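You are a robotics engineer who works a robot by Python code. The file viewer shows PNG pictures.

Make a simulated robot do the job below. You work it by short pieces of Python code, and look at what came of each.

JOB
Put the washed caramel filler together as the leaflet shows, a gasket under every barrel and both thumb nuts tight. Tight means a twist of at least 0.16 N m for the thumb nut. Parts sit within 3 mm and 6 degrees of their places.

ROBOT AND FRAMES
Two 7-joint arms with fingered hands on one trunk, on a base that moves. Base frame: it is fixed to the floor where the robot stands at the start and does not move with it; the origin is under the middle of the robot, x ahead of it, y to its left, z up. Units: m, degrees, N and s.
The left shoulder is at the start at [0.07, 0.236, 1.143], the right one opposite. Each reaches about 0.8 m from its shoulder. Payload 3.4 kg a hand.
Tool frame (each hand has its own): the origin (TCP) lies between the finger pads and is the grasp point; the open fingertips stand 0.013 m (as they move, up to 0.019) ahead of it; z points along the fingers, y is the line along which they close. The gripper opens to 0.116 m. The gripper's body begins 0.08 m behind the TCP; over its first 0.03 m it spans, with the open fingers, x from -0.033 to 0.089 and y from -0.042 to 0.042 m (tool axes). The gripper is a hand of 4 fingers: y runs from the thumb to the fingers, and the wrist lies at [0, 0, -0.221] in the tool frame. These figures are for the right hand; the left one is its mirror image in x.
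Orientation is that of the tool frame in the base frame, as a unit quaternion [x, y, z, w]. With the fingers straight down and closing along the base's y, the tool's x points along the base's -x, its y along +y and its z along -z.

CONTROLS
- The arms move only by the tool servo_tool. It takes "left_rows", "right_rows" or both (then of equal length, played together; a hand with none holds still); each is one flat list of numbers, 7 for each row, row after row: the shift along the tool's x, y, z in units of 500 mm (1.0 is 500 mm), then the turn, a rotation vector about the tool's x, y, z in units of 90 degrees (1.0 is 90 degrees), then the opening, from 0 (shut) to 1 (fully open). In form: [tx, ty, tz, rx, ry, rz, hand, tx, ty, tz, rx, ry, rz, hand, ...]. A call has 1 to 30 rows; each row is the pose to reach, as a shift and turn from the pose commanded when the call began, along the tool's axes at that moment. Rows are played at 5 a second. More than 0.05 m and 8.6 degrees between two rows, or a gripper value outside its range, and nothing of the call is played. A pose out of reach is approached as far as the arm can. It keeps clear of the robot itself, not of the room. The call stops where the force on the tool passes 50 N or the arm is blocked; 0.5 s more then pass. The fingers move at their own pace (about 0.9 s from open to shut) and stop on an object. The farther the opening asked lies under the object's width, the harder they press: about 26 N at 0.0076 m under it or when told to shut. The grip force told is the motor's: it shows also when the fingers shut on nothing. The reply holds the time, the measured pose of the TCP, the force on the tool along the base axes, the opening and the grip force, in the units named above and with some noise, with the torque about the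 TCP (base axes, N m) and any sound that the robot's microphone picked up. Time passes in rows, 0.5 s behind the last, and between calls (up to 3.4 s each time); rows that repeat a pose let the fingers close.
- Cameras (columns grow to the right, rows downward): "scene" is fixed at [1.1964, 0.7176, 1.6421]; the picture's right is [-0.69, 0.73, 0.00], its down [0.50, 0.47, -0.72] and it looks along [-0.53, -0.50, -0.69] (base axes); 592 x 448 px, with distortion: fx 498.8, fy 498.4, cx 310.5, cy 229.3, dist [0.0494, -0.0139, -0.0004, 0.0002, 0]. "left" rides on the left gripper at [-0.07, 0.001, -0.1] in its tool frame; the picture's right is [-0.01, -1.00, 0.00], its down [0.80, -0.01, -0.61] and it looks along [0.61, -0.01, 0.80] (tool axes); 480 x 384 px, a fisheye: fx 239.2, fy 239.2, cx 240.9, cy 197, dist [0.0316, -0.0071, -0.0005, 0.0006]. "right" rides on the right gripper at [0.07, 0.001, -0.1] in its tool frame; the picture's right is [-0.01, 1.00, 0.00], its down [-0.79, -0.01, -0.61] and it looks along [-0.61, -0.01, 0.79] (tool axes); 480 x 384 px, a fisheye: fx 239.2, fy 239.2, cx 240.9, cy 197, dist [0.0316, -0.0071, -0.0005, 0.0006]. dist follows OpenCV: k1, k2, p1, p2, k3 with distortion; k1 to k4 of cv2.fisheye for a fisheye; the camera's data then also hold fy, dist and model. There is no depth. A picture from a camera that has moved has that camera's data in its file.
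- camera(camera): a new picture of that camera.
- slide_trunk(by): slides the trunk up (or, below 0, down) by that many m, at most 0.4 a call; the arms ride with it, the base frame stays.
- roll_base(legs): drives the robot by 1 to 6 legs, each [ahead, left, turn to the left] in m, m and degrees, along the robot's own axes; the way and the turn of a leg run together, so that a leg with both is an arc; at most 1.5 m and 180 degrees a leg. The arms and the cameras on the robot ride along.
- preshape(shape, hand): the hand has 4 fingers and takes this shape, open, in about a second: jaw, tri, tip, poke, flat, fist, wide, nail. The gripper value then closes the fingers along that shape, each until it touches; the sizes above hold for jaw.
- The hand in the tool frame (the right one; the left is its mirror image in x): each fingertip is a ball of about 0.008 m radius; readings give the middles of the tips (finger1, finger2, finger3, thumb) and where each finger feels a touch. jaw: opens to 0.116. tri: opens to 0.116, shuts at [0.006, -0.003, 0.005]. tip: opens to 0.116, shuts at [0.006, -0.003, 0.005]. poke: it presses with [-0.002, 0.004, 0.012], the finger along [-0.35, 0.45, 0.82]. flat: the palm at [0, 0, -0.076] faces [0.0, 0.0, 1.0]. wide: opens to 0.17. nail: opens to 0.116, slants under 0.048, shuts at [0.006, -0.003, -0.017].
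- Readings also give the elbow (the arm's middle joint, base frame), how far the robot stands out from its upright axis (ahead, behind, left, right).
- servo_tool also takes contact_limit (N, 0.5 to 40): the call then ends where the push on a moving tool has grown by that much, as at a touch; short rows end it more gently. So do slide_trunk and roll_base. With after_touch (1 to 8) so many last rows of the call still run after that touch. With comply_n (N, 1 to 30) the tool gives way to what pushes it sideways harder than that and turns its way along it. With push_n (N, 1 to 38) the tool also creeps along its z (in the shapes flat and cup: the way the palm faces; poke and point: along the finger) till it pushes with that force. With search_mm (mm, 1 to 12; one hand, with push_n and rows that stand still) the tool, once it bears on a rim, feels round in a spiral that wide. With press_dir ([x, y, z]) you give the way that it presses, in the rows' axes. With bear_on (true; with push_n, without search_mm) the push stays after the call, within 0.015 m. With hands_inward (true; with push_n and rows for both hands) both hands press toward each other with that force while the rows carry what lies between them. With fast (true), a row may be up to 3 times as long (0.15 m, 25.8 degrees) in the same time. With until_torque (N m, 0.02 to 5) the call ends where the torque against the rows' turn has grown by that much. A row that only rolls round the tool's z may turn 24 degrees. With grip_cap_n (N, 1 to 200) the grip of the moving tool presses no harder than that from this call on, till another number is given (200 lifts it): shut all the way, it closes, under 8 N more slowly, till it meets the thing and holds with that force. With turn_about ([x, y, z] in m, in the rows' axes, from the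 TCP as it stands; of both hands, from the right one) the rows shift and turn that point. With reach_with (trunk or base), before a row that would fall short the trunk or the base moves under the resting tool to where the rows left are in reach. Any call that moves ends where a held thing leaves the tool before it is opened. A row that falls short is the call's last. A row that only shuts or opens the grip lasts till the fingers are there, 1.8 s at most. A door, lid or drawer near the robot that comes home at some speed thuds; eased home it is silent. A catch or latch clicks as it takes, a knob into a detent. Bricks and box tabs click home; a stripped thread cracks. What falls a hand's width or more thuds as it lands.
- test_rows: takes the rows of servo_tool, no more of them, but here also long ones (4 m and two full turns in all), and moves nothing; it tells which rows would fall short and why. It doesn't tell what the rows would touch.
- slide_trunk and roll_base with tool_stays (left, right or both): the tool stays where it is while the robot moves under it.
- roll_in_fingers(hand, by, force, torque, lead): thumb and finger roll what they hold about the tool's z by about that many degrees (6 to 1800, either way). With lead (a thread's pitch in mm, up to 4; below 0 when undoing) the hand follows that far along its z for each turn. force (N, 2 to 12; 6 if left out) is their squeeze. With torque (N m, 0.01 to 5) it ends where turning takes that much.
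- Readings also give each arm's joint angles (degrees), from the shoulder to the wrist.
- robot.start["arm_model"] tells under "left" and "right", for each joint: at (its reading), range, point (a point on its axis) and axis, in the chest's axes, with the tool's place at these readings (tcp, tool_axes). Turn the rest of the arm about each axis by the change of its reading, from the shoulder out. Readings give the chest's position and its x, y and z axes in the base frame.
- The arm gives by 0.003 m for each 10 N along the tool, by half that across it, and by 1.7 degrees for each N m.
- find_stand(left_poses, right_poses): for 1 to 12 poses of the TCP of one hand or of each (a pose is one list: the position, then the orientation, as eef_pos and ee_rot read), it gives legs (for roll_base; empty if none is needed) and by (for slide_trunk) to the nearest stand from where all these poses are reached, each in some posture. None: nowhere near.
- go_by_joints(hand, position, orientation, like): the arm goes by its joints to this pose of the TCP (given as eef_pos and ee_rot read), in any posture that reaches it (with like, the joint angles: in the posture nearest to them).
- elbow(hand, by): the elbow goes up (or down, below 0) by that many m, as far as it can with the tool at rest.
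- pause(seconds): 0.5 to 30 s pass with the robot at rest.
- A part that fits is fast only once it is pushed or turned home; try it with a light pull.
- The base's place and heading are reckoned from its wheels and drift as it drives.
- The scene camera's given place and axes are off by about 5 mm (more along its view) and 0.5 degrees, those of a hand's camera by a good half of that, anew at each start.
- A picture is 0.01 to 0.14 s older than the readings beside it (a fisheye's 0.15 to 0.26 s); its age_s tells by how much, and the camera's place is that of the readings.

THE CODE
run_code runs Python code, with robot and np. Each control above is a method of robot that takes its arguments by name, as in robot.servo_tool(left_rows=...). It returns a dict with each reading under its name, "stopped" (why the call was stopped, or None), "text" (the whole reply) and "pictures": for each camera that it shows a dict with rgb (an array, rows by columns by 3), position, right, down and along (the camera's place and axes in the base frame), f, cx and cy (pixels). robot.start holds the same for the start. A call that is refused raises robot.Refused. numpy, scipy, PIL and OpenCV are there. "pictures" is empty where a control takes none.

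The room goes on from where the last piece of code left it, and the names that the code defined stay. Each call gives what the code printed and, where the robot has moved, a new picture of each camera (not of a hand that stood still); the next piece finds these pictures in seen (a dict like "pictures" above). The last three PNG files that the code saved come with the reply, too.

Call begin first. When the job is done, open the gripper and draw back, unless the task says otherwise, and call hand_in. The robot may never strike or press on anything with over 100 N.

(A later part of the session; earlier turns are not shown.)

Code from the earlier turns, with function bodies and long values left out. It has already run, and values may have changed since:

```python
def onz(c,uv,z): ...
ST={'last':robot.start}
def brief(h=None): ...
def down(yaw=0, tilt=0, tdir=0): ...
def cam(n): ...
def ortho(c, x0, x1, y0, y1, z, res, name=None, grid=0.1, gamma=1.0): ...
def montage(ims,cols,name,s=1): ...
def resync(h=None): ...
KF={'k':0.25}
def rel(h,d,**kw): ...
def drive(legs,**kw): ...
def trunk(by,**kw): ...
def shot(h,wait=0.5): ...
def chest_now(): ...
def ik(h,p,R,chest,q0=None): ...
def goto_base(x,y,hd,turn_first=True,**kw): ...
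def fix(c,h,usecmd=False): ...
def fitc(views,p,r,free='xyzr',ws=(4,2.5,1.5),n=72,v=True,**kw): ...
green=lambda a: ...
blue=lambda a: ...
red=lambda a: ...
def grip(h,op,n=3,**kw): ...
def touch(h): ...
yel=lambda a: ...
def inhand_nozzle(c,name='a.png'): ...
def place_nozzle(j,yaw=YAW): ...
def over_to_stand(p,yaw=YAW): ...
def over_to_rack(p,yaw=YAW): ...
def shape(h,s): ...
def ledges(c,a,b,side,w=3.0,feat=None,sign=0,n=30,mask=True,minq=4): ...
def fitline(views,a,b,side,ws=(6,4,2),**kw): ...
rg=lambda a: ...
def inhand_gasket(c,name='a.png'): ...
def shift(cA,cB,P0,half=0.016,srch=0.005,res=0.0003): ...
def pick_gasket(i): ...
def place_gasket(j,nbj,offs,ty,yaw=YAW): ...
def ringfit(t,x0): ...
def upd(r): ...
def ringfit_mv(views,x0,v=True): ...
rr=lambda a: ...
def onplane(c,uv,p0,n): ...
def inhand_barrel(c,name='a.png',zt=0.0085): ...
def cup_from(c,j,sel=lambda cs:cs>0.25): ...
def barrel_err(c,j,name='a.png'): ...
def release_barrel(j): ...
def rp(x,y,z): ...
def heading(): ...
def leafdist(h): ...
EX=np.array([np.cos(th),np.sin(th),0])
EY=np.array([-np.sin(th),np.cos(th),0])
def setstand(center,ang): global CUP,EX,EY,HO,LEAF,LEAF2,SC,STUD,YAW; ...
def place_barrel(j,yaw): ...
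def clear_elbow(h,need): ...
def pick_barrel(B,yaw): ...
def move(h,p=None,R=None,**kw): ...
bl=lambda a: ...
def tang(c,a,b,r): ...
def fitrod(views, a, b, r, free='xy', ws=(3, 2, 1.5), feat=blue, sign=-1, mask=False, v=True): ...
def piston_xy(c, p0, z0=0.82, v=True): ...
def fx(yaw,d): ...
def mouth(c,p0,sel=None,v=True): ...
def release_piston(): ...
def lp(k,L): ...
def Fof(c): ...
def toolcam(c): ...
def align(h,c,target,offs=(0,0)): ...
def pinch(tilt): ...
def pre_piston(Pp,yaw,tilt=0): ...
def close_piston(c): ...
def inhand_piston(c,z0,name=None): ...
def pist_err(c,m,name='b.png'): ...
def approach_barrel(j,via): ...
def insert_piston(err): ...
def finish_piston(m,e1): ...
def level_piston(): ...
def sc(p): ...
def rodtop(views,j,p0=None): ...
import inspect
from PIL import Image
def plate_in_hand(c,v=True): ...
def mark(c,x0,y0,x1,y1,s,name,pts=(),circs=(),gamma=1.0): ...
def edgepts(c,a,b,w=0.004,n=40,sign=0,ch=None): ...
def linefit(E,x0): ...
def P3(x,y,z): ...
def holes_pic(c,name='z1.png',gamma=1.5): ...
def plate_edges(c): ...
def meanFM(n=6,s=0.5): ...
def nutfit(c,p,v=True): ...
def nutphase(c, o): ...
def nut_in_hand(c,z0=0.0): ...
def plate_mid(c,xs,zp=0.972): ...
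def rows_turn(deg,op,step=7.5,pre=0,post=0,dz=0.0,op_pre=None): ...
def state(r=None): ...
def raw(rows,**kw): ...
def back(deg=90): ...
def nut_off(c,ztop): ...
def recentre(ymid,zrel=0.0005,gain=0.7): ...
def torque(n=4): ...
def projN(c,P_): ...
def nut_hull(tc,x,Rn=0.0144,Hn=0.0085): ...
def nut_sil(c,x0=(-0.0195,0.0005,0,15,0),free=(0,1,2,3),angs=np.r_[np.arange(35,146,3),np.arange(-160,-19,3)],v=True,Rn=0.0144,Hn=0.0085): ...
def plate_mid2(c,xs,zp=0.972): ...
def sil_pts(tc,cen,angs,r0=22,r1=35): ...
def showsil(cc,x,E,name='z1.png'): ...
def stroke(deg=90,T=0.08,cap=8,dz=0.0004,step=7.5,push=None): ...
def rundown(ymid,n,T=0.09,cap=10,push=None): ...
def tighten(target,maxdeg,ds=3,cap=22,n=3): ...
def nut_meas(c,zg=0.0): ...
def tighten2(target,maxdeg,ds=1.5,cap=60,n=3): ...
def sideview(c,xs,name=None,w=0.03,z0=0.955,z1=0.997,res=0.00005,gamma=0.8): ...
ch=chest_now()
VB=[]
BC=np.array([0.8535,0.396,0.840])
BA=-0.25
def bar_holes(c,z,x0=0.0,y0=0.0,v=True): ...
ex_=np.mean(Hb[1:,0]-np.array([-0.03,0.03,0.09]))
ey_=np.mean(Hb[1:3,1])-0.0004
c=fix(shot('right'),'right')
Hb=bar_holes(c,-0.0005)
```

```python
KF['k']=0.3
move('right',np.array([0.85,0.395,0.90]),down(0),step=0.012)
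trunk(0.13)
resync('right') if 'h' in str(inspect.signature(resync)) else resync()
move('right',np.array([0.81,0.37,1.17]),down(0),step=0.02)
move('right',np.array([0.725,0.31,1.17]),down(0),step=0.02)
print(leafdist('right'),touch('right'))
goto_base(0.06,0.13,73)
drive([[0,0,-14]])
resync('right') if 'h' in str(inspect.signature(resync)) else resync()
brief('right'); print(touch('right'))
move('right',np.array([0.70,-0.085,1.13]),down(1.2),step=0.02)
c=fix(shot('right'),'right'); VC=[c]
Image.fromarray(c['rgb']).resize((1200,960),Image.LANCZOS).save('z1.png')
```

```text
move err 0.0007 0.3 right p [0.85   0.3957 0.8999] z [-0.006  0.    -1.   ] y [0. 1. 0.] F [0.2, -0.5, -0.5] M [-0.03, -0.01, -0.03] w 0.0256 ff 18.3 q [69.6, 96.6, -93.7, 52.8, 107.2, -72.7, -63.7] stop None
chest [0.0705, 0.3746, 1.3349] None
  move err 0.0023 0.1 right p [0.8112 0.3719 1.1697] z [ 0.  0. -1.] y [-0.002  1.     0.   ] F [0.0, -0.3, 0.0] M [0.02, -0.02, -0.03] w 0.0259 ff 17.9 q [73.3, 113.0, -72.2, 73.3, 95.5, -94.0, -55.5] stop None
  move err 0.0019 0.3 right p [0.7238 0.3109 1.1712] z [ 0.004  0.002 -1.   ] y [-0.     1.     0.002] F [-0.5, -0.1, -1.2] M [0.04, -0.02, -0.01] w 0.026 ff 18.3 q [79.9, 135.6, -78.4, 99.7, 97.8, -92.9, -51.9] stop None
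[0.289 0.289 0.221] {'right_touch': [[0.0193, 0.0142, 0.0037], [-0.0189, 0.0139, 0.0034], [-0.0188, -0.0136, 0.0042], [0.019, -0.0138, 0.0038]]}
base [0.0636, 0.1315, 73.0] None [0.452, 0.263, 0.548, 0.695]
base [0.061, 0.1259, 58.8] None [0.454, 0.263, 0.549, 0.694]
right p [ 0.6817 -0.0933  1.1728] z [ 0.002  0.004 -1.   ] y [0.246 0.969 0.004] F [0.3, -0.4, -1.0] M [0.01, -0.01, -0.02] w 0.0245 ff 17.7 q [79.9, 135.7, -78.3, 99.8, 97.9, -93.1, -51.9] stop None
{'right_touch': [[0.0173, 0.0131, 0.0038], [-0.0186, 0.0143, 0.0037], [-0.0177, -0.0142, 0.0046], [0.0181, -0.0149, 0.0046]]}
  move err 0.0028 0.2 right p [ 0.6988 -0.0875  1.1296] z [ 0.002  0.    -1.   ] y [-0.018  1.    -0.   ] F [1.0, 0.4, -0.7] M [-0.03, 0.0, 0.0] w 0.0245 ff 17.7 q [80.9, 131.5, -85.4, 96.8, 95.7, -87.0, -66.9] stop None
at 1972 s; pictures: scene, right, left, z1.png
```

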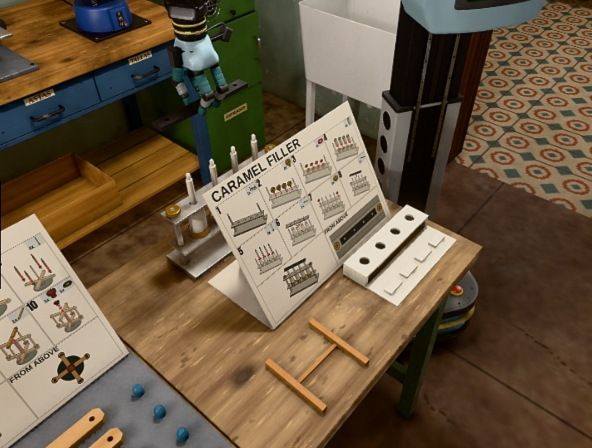

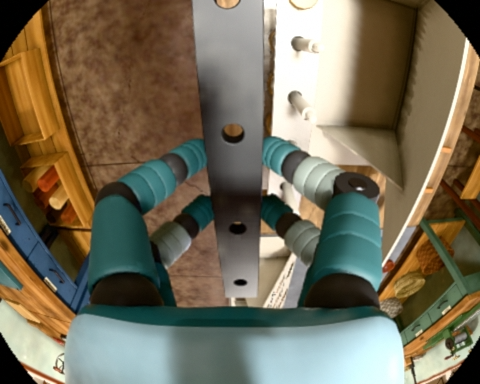

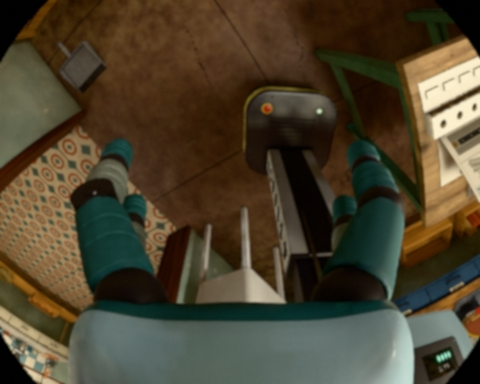

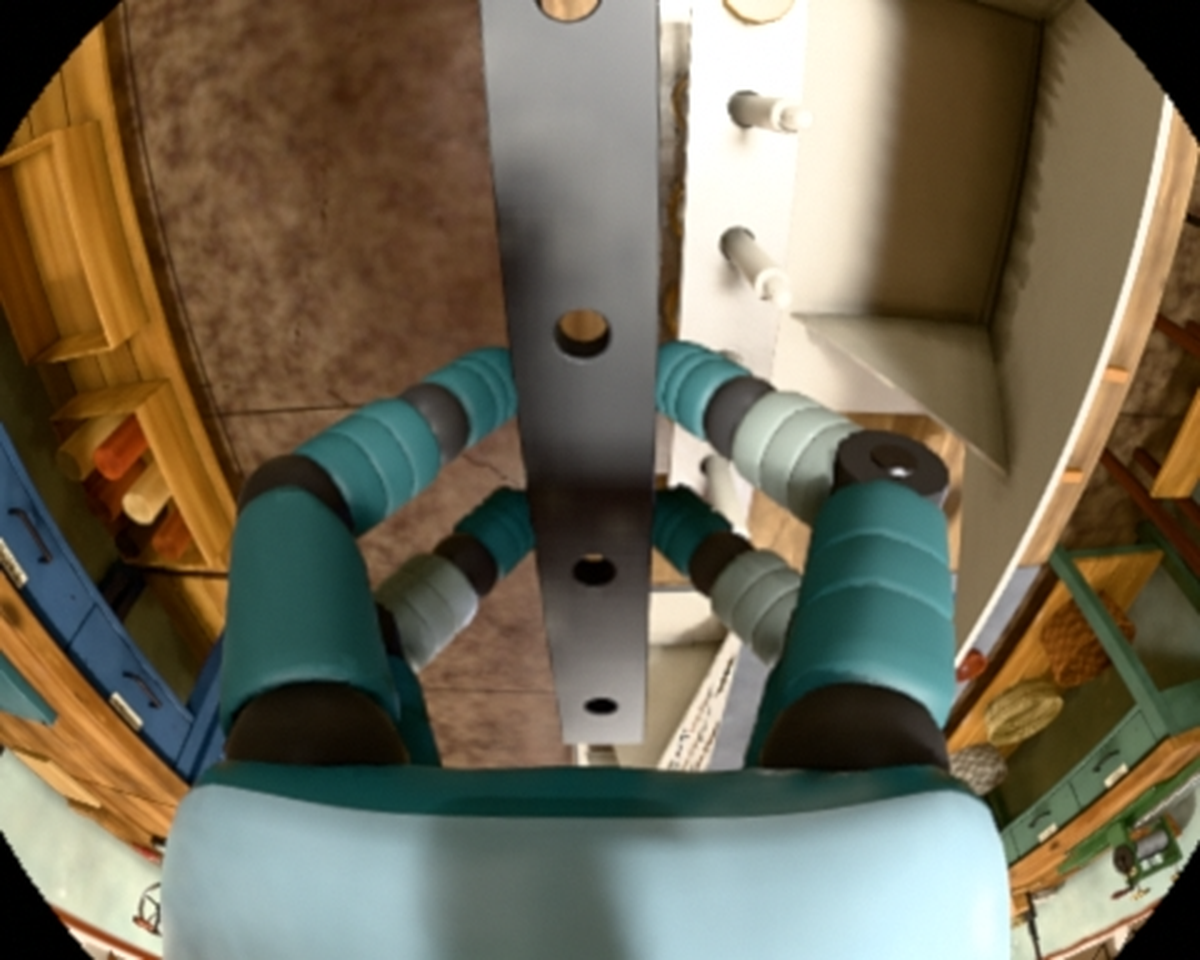

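```python
h1=onz(c,(743/2.5-.5,108/2.5-.5),0.9715); h2=onz(c,(737/2.5-.5,243/2.5-.5),0.9715); print(h1,h2)
setstand(np.array([h2[0]+0.03,h2[1]+0.0005,0]),1.0); print(SC)
VC=[]
for dx,dy in ((-0.02,-0.035),(0.04,-0.035),(0.10,-0.035),(0.10,0.03),(0.04,0.03),(-0.02,0.03)):
    move('right',P3(dx,dy,1.09),down(0.5),step=0.015,contact_limit=3); VC.append(fix(shot('right'),'right'))
print(leafdist('right'))
tp_=[P3(-0.09+0.06*j,0,1.046) for j in range(4)]
ims=[mark(cc,255 if i<3 else 95,0,375 if i<3 else 215,150,5,None,pts=tp_,gamma=1.8) for i,cc in enumerate(VC)]
montage(ims,3,'z1.png')
```

```text
[ 0.6279 -0.0267  0.9715] [ 0.6875 -0.0243  0.9715]
[ 0.7175 -0.0238  0.    ]
  move err 0.0011 0.1 right p [ 0.6983 -0.0582  1.0895] z [ 0.002  0.    -1.   ] y [-0.008  1.    -0.   ] F [-0.3, 0.2, -0.6] M [0.0, 0.0, -0.01] w 0.0245 ff 18.1 q [81.0, 128.8, -91.6, 99.5, 94.1, -80.5, -61.4] stop None
  move err 0.0014 0.1 right p [ 0.759  -0.0582  1.0889] z [ 0.002  0.    -1.   ] y [-0.008  1.    -0.   ] F [-0.6, 0.2, -1.3] M [-0.02, -0.01, 0.04] w 0.0244 ff 18.0 q [80.6, 116.9, -90.6, 81.6, 95.5, -81.7, -67.4] stop None
  move err 0.0011 0.0 right p [ 0.8183 -0.0559  1.0898] z [ 0.  0. -1.] y [-0.008  1.     0.   ] F [0.9, -0.1, -0.6] M [0.0, 0.0, 0.0] w 0.0244 ff 18.2 q [80.4, 102.9, -89.3, 58.6, 96.5, -83.7, -76.4] stop None
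  move err 0.0010 0.1 right p [0.8167 0.0083 1.0909] z [ 0.002  0.    -1.   ] y [-0.008  1.    -0.   ] F [0.7, -0.1, -1.6] M [0.02, -0.01, -0.01] w 0.0241 ff 17.5 q [79.6, 99.3, -87.0, 64.8, 94.6, -84.1, -66.4] stop None
  move err 0.0020 0.1 right p [0.7562 0.006  1.0884] z [ 0.002  0.    -1.   ] y [-0.008  1.    -0.   ] F [0.3, -0.4, -0.6] M [0.02, -0.01, 0.0] w 0.0241 ff 17.5 q [78.3, 112.3, -86.7, 86.9, 94.8, -82.5, -57.3] stop None
  move err 0.0017 0.1 right p [0.6965 0.0043 1.0901] z [ 0.002  0.    -1.   ] y [-0.008  1.    -0.   ] F [0.0, -0.3, -0.9] M [-0.01, -0.03, -0.01] w 0.0241 ff 17.7 q [77.4, 123.0, -87.4, 104.2, 94.6, -80.5, -50.7] stop None
[0.275 0.238 0.082]
at 1993 s; pictures: scene, right, z1.png
```

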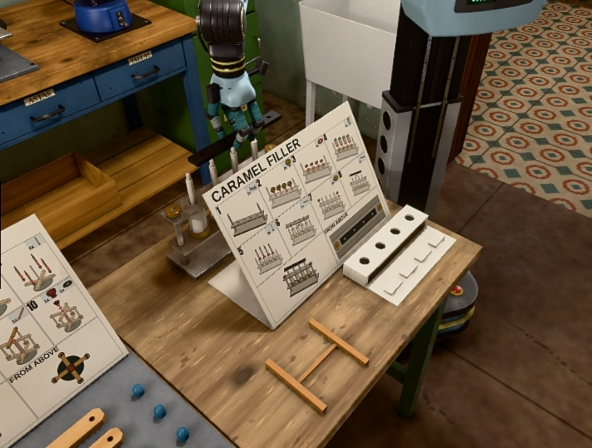

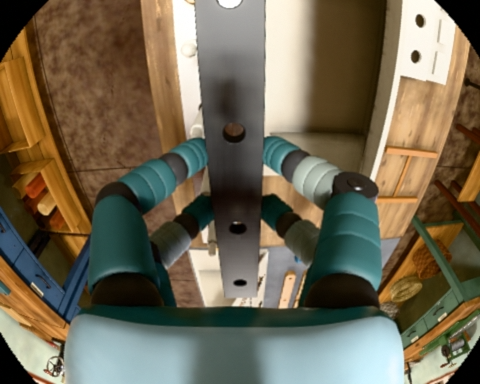

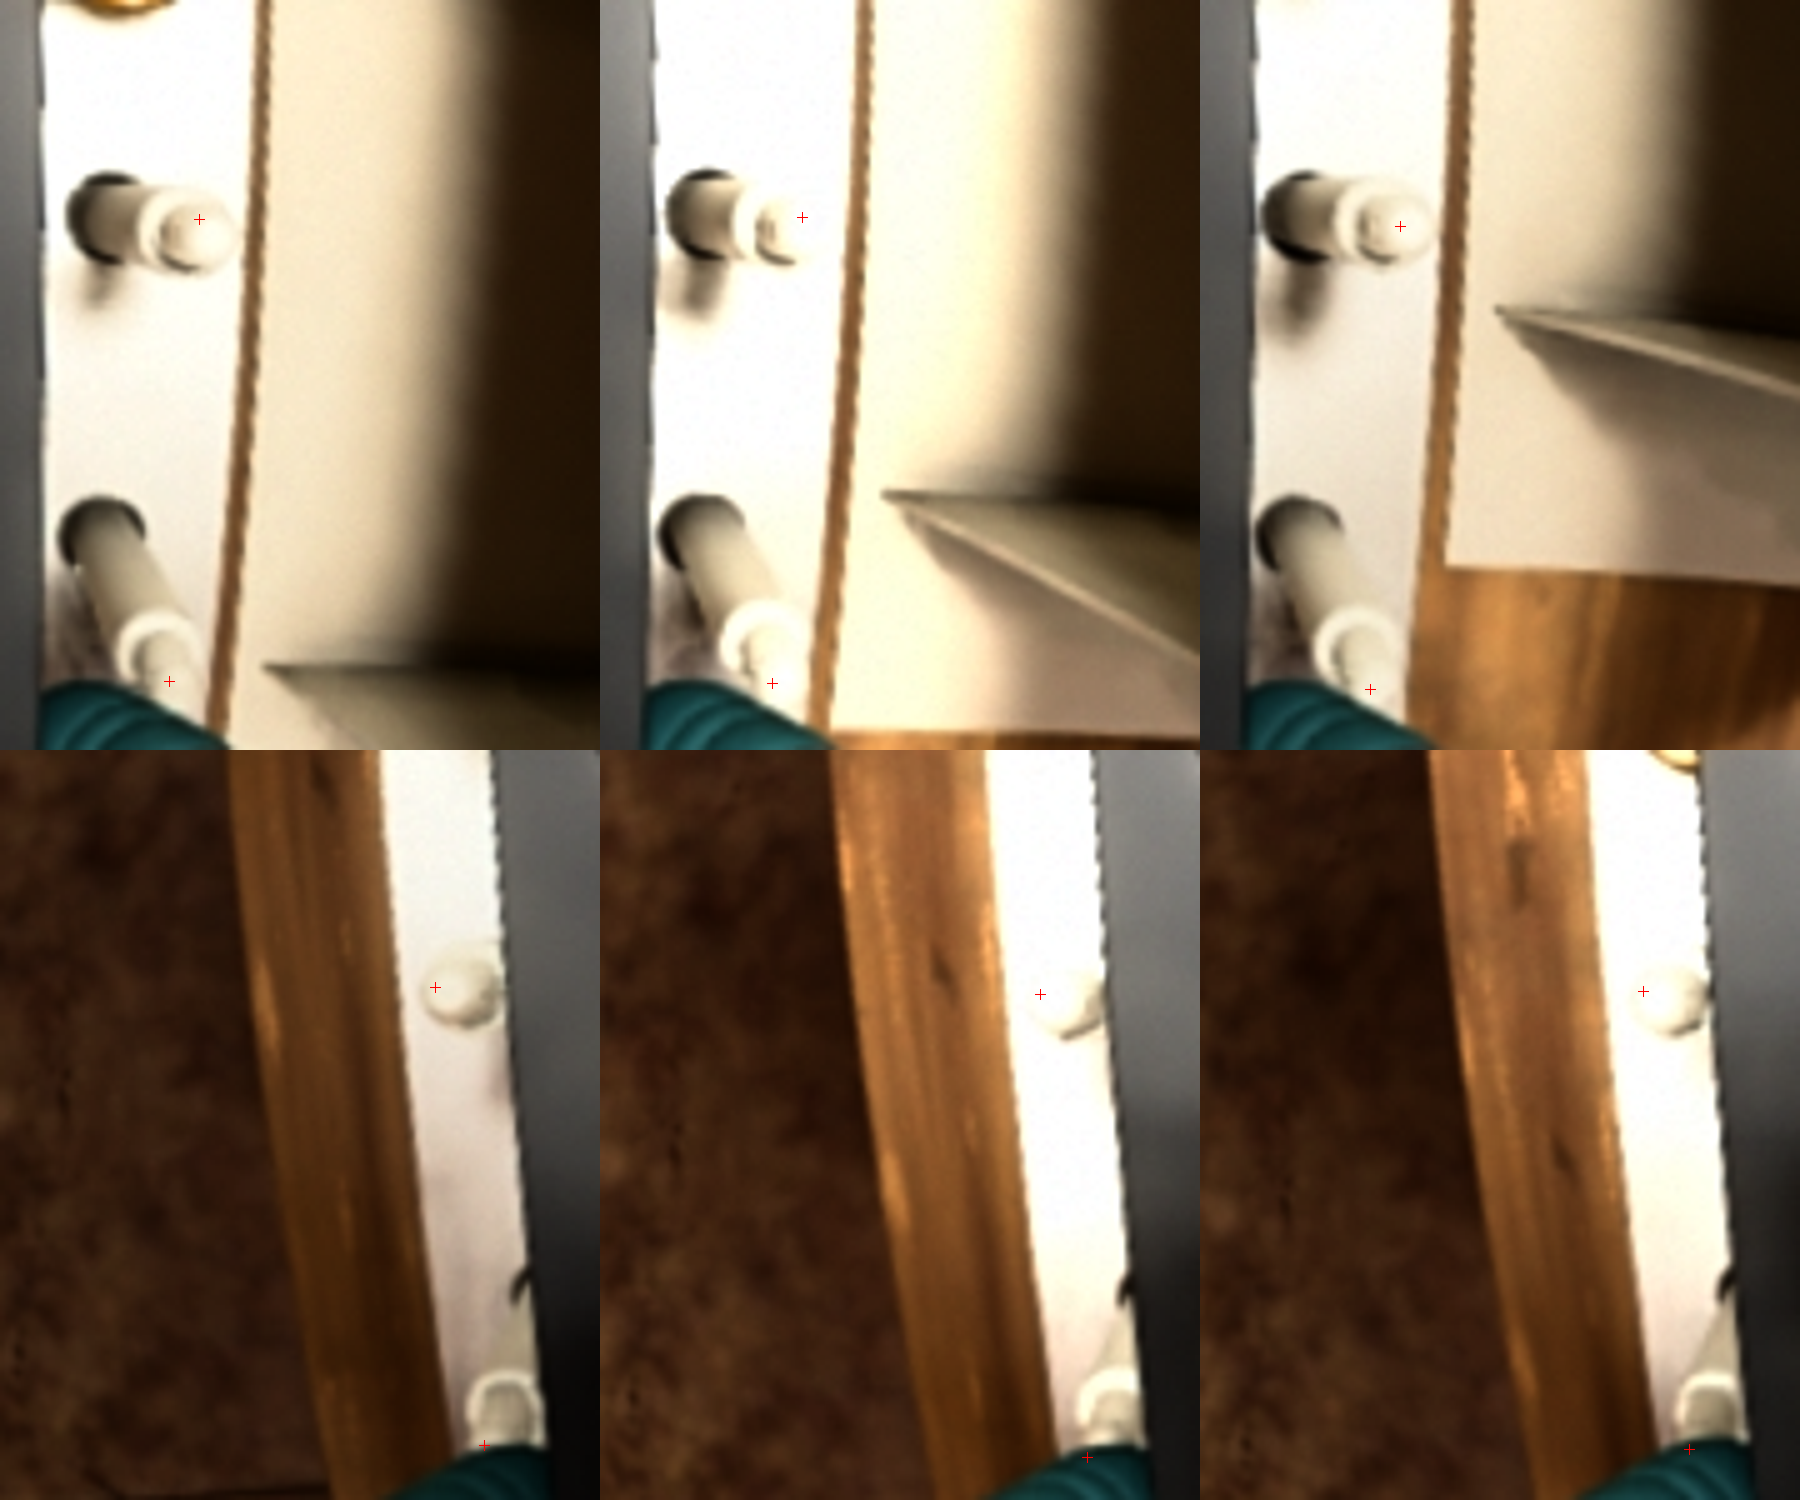

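```python
res_=[]
for i,cc in enumerate(VC):
    s_=1 if i<3 else -1; xc=(cc['position']-SC)@EX
    E=edgepts(cc,P3(xc-0.02,s_*0.024,0.9715),P3(xc+0.085,s_*0.024,0.9715),w=0.005,n=70,sign=-s_,ch=2)
    lf=linefit(E,SC[0]); res_.append(lf); print(i,np.round(lf,4))
for i,cc in enumerate(VC[:3]):
    for j in (i,i+1):
        p=P3(-0.09+0.06*j,0.001,0.9715)
        hh=fitc([cc],p,0.0079,free='xy',feat=green,sign=1,v=False,ws=(3,2,1.5))
        sh_=fitc([cc],P3(-0.09+0.06*j+0.001,0.001,1.0325),0.006,free='xy',feat=green,sign=-1,v=False,ws=(3,2,1.5))
        print(i,j,'hole',np.round(sc(hh[:3]),2),'shoulder',np.round(sc(sh_[:3]),2))
def bar_edges(c,z=-0.0005):
    tc=toolcam(c); out=[]
    for s in (-1,1):
        E=edgepts(tc,[-0.088,s*0.014,z],[-0.03,s*0.014,z],w=0.004,n=60,sign=s,ch=0)
        E2=edgepts(tc,[0.04,s*0.014,z],[0.11,s*0.014,z],w=0.004,n=30,sign=s,ch=0)
        out.append(linefit(np.vstack([E,E2]),0))
    return np.array(out)
for cc in VC: print(np.round(bar_edges(cc)[:,:3].ravel(),4))
bar_holes(VC[-1],-0.0005); bar_holes(VC[-2],-0.0005)
```

```text
0 [ 0.9989  0.001   0.0002 70.    ]
1 [ 0.6649  0.0004  0.0001 70.    ]
2 [ 0.7607  0.0001  0.0002 70.    ]
3 [ 1.0472 -0.0473  0.0001 70.    ]
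4 [ 1.355  -0.0465  0.0002 70.    ]
5 [ 1.4433 -0.0466  0.0002 70.    ]
0 0 hole [-88.28   0.72] shoulder [-89.95   1.81]
0 1 hole [-28.37   0.81] shoulder [-29.28   0.63]
1 1 hole [-28.79   0.21] shoulder [-30.6    0.47]
1 2 hole [30.86  0.33] shoulder [29.01  0.6 ]
2 2 hole [30.67 -0.12] shoulder [29.94  0.39]
2 3 hole [90.45 -0.04] shoulder [89.03  0.01]
[ 1.1464 -0.0141  0.0001  1.4664  0.0141  0.0001]
[ 0.5864 -0.0139  0.0001  0.7767  0.0142  0.0002]
[ 0.5554 -0.0139  0.0001  0.7932  0.0142  0.0001]
[ 0.8049 -0.014   0.0001  1.1436  0.0141  0.0001]
[ 0.7627 -0.014   0.0001  1.1351  0.0141  0.0001]
[ 0.5681 -0.0139  0.0001  0.8707  0.0141  0.0001]
[[-90.75  -1.04  -0.5    5.71]
 [-30.96  -0.26  -0.5    5.34]
 [ 30.68   0.51  -0.5    5.19]
 [ 92.45   1.25  -0.5    5.16]]
[[-90.23  -1.51  -0.5    5.44]
 [-31.14  -0.45  -0.5    5.52]
 [ 30.81   0.57  -0.5    5.24]
 [ 93.02   1.48  -0.5    5.15]]
at 1993 s; pictures: none, as the robot has not moved
```

```python
setstand(np.array([0.7184,-0.0232,0]),1.05)
move('right',np.array([0.718,-0.0233,1.085]),down(-0.2),step=0.01)
move('right',np.array([0.718,-0.0233,1.0625]),down(-0.2),step=0.004,contact_limit=2.0)
def barpic(c,name='z1.png',gamma=0.8):
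    ims=[mark(c,210,0,250,30,14,None,gamma=gamma),mark(c,214,117,254,147,14,None,gamma=gamma),mark(c,218,213,258,243,14,None,gamma=gamma),mark(c,220,267,260,297,14,None,gamma=gamma)]
    W_=Image.new('RGB',(1120,840))
    for i,I in enumerate(ims): W_.paste(I,((i%2)*560,(i//2)*420))
    W_.save(name)
def bar_vs_plate(c):
    be=bar_edges(c); F=Fof(c); yaw=F.as_euler('xyz',degrees=True)[2]
    by=(c['tp']+F.apply([0,be[:,1].mean(),0]))[1]
    out=[]
    for s_ in (-1,1):
        xc=(c['position']-SC)@EX
        E=edgepts(c,P3(xc-0.02,s_*0.024,0.9715),P3(xc+0.07,s_*0.024,0.9715),w=0.003,n=70,sign=-s_,ch=2)
        try: out.append(linefit(E,c['tp'][0]))
        except Exception: out.append([np.nan]*4)
    print('bar angle %.2f y %.4f'%(yaw+be[:,0].mean(),by),'plate edges',np.round(out,4).tolist(),'tp',c['tp'])
c=fix(shot('right'),'right'); barpic(c); bar_vs_plate(c)
```

```text
move err 0.0009 0.3 right p [ 0.7174 -0.024   1.085 ] z [-0.004 -0.002 -1.   ] y [-0.     1.    -0.002] F [-0.1, 0.5, 0.0] M [0.02, -0.01, 0.03] w 0.0241 ff 17.7 q [77.2, 122.0, -88.7, 96.6, 95.8, -79.8, -57.1] stop None
  move err 0.0012 0.3 right p [ 0.7175 -0.0242  1.0618] z [-0.004 -0.002 -1.   ] y [-0.     1.    -0.002] F [0.3, 0.1, -0.4] M [-0.02, 0.02, -0.02] w 0.0241 ff 17.7 q [76.8, 120.9, -92.3, 96.0, 95.5, -75.8, -57.0] stop None
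bar angle 0.71 y -0.0228 plate edges [[1.1016, -0.0498, 0.0001, 63.0], [0.5679, -0.0014, 0.0001, 55.0]] tp [ 0.7168 -0.023   1.0615]
at 1997 s; pictures: scene, right, z1.png
```

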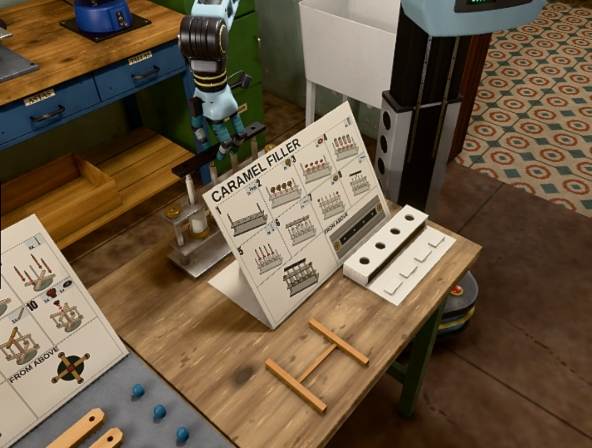

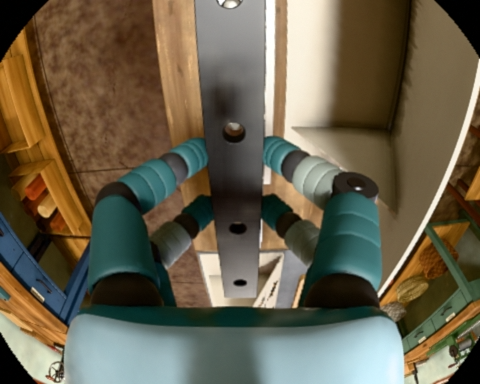

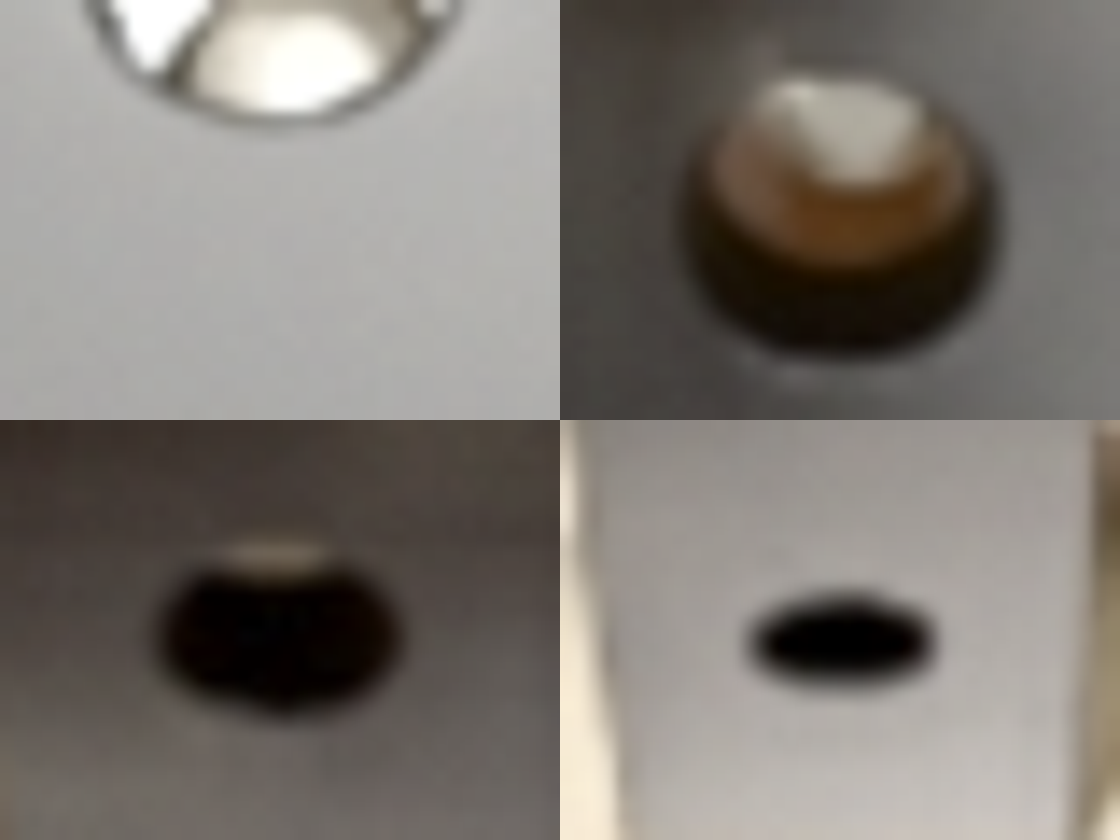

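```python
tc=toolcam(c)
t1=onz(tc,(230.8,4.5),-0.016); t2=onz(tc,(234.7,125.8),-0.016)
h2_=onz(tc,(233.5,132.1),-0.001); h1e=onz(tc,(228.9,128/14-.5),-0.002); h3_=onz(tc,(218+280/14-.5,213+208/14-.5),0.0); h4_=onz(tc,(220+282/14-.5,267+222/14-.5),0.001)
print(np.round(np.array([t1,t2,h1e-[0.0052,0,0],h2_,h3_,h4_])*1000,2))
dx=((t1[0]-(h1e[0]-0.0052))+(t2[0]-h2_[0]))/2; dy=((t1[1]-h1e[1])+(t2[1]-h2_[1]))/2; print(dx,dy)
```

```text
[[-89.24  -0.89 -16.  ]
 [-28.33  -0.07 -16.  ]
 [-90.73  -1.24  -2.  ]
 [-30.78  -0.34  -1.  ]
 [ 29.32   0.59  -0.  ]
 [ 89.35   1.23   1.  ]]
0.0019716211743550822 0.00030597125123511034
at 1997 s; pictures: none, as the robot has not moved
```

```python
KF['k']=0
rel('right',EX*0.0016+np.array([0,0,-0.002]),step=0.001)
try: rel('right',np.array([0,0,-0.020]),step=0.0008,contact_limit=2.5)
except Exception as e_: print('EXC',e_)
print(meanFM(4)); print(touch('right'),ST['last']['right_grip_width'])
c=fix(shot('right'),'right'); barpic(c)
s=cam('scene'); mark(s,150,100,290,245,7,'z0.png')
```

```text
move err 0.0009 0.2 right p [ 0.7192 -0.0243  1.0598] z [-0.004 -0.002 -1.   ] y [-0.     1.    -0.002] F [0.3, -0.1, -0.3] M [0.01, 0.01, 0.01] w 0.0241 ff 17.8 q [76.8, 120.6, -92.4, 95.5, 95.6, -75.7, -57.2] stop None
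  move err 0.0016 0.2 right p [ 0.7181 -0.0242  1.0397] z [-0.004 -0.002 -1.   ] y [-0.     1.    -0.002] F [0.0, 1.3, -0.7] M [0.01, 0.06, -0.01] w 0.0242 ff 17.7 q [76.3, 119.9, -94.7, 95.0, 95.7, -73.0, -57.3] stop None
(array([-0.1825,  0.08  , -0.5075]), array([0.0025, 0.0375, 0.0125]), array([ 0.7183, -0.0243,  1.0397]))
{'right_touch': [[0.0188, 0.0129, 0.0041], [-0.0194, 0.0142, 0.0037], [-0.0183, -0.0146, 0.0038], [0.0195, -0.0147, 0.004]]} 0.0241
at 2009 s; pictures: scene, right, z1.png, z0.png
```

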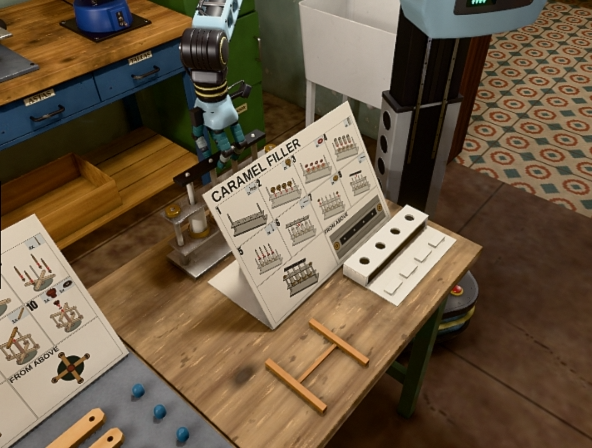

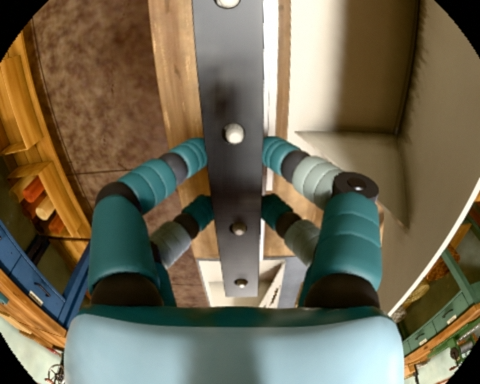

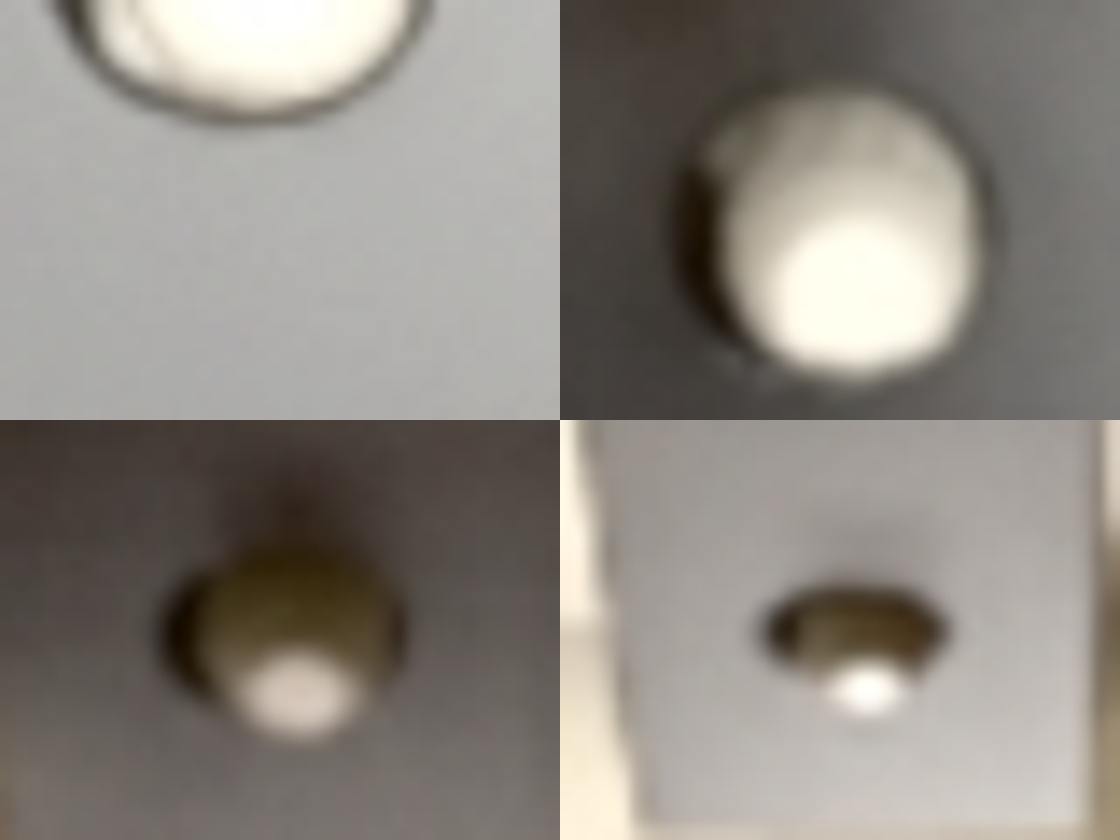

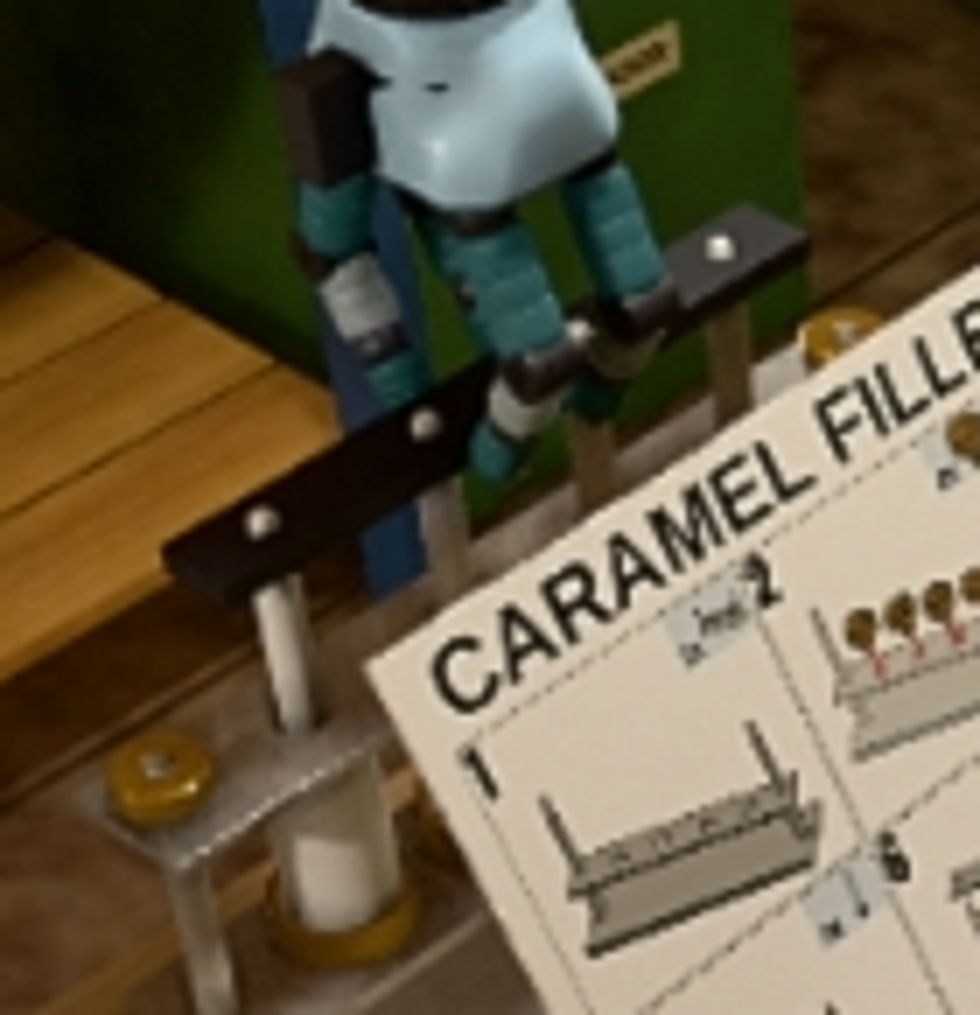

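```python
rel('right',EY*0.0006+np.array([0,0,-0.0003]),step=0.001)
try: rel('right',np.array([0,0,-0.006]),step=0.0005,contact_limit=5)
except Exception as e_: print('EXC',e_)
print([l for l in ST['last']['text'].split('\n') if 'sound' in l or 'heard' in l])
print(meanFM(4)); print(touch('right'),ST['last']['right_grip_width'])
c=fix(shot('right'),'right'); barpic(c)
```

```text
move err 0.0023 0.2 right p [ 0.7183 -0.0237  1.0418] z [-0.004 -0.002 -1.   ] y [-0.     1.    -0.002] F [0.6, 0.9, 1.6] M [0.0, 0.04, -0.06] w 0.024 ff 18.2 q [76.2, 119.8, -94.7, 95.0, 95.7, -72.9, -57.1] stop None
  !! stopped in row 7 (right hand): the force on the tool changed by as much as was asked; the commanded pose now lies on the row's line, as far along as the tool got []
  move err 0.0065 0.2 right p [ 0.7193 -0.0225  1.0405] z [-0.002 -0.002 -1.   ] y [-0.     1.    -0.002] F [0.2, -0.4, 0.3] M [-0.02, -0.02, -0.03] w 0.0229 ff 17.7 q [76.1, 119.7, -94.8, 95.0, 95.6, -72.7, -57.0] stop stopped in row 7 (right hand): the force on the tool changed by as much as was asked; the commanded pose now lies on the row's line, as far along as the tool got
[]
(array([ 0.0475, -0.1425,  0.0825]), array([ 0.0075, -0.0225, -0.0025]), array([ 0.7194, -0.0225,  1.0405]))
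{'right_touch': [[0.0194, 0.0128, 0.0031], [-0.0185, 0.0143, 0.0033], [-0.0189, -0.0145, 0.0038], [0.0184, -0.0154, 0.0028]]} 0.0229
at 2018 s; pictures: scene, z1.png
```

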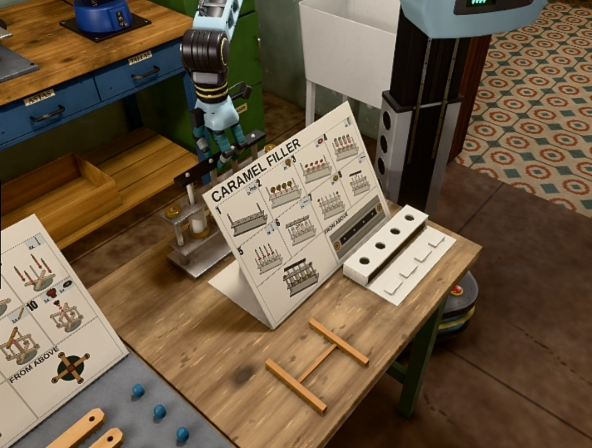

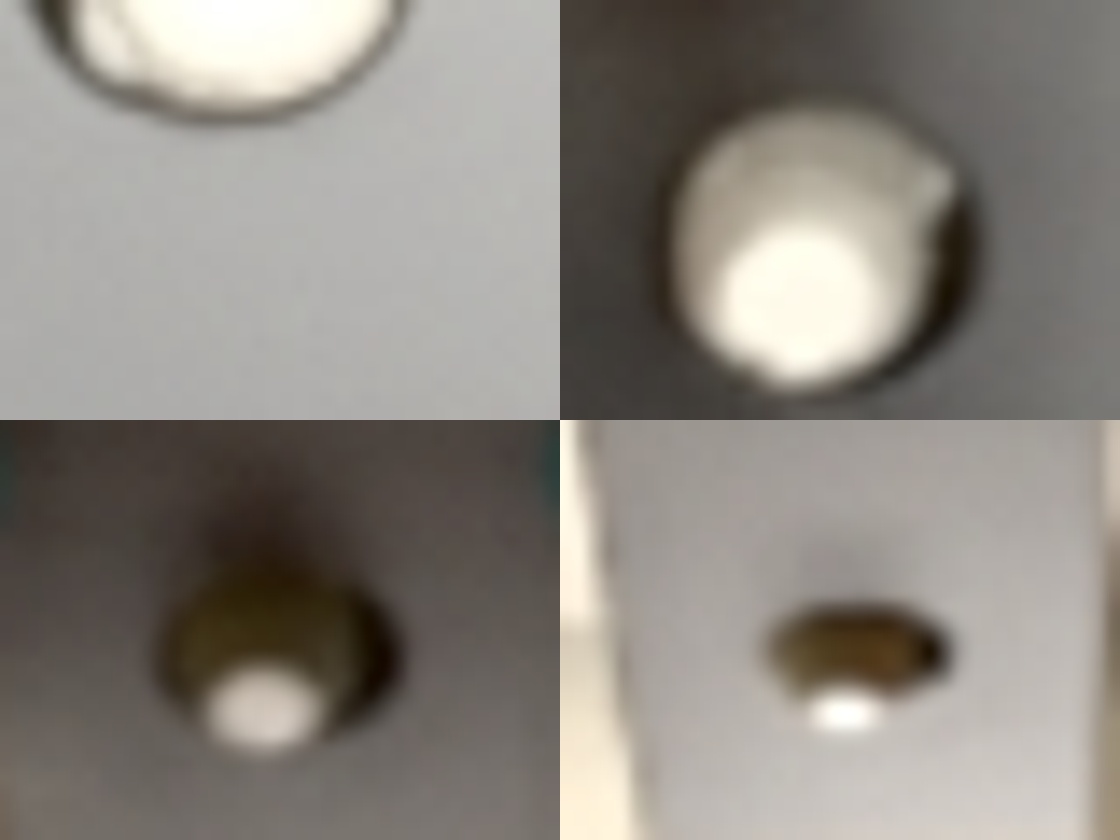

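```python
grip('right',0.42,n=5)
print(touch('right'))
rel('right',np.array([0,0,0.05]),step=0.008,contact_limit=4)
KF['k']=0.3
move('right',P3(-0.02,-0.05,1.11),down(1),op=1.0,step=0.02)
move('right',P3(0.0,-0.04,1.12),down(70),op=1.0,step=0.02)
cT=fix(shot('right'),'right')
Image.fromarray(cT['rgb']).resize((1440,1152),Image.LANCZOS).save('z1.png')
s=cam('scene'); mark(s,150,100,290,285,6,'z0.png')
ch=chest_now()
for yw,tl,p in ((90,38,P3(0,-0.10,0.985)),(75,38,P3(0,-0.10,0.985))):
    q,e,J=ik('right',p,down(yw,tl,yw),ch); print(q,e,J[3])
```

```text
{}
  move err 0.0008 0.0 right p [ 0.7192 -0.0222  1.0898] z [-0.002 -0.002 -1.   ] y [-0.     1.    -0.002] F [0.5, -0.1, -0.3] M [0.0, -0.01, 0.02] w 0.0486 ff 0.0 q [75.5, 122.0, -86.2, 96.2, 96.8, -80.8, -57.2] stop None
  move err 0.0010 0.5 right p [ 0.6986 -0.0734  1.1094] z [-0.002 -0.002 -1.   ] y [-0.01   1.    -0.002] F [0.1, -0.8, -0.7] M [0.02, -0.05, 0.01] w 0.1149 ff 0.1 q [75.6, 130.6, -85.3, 98.1, 98.5, -82.6, -64.5] stop None
  move err 0.0015 0.3 right p [ 0.7179 -0.0639  1.1206] z [-0.004 -0.001 -1.   ] y [-0.94   0.341  0.004] F [0.5, 0.0, -0.2] M [-0.04, 0.02, 0.01] w 0.115 ff 0.0 q [77.9, 126.1, -83.5, 93.1, 97.1, -86.3, -134.2] stop None
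[ 129.5152  141.0019 -105.7361   76.5851   90.0062  -91.0578 -171.    ] 78.94286126229083 [ 0.3895 -0.1607  1.1955]
[ 131.6719  143.9318 -103.982    72.1974   90.0061  -86.3684 -171.    ] 30.889233276002976 [ 0.3796 -0.1578  1.1844]
at 2027 s; pictures: scene, right, z1.png, z0.png
```

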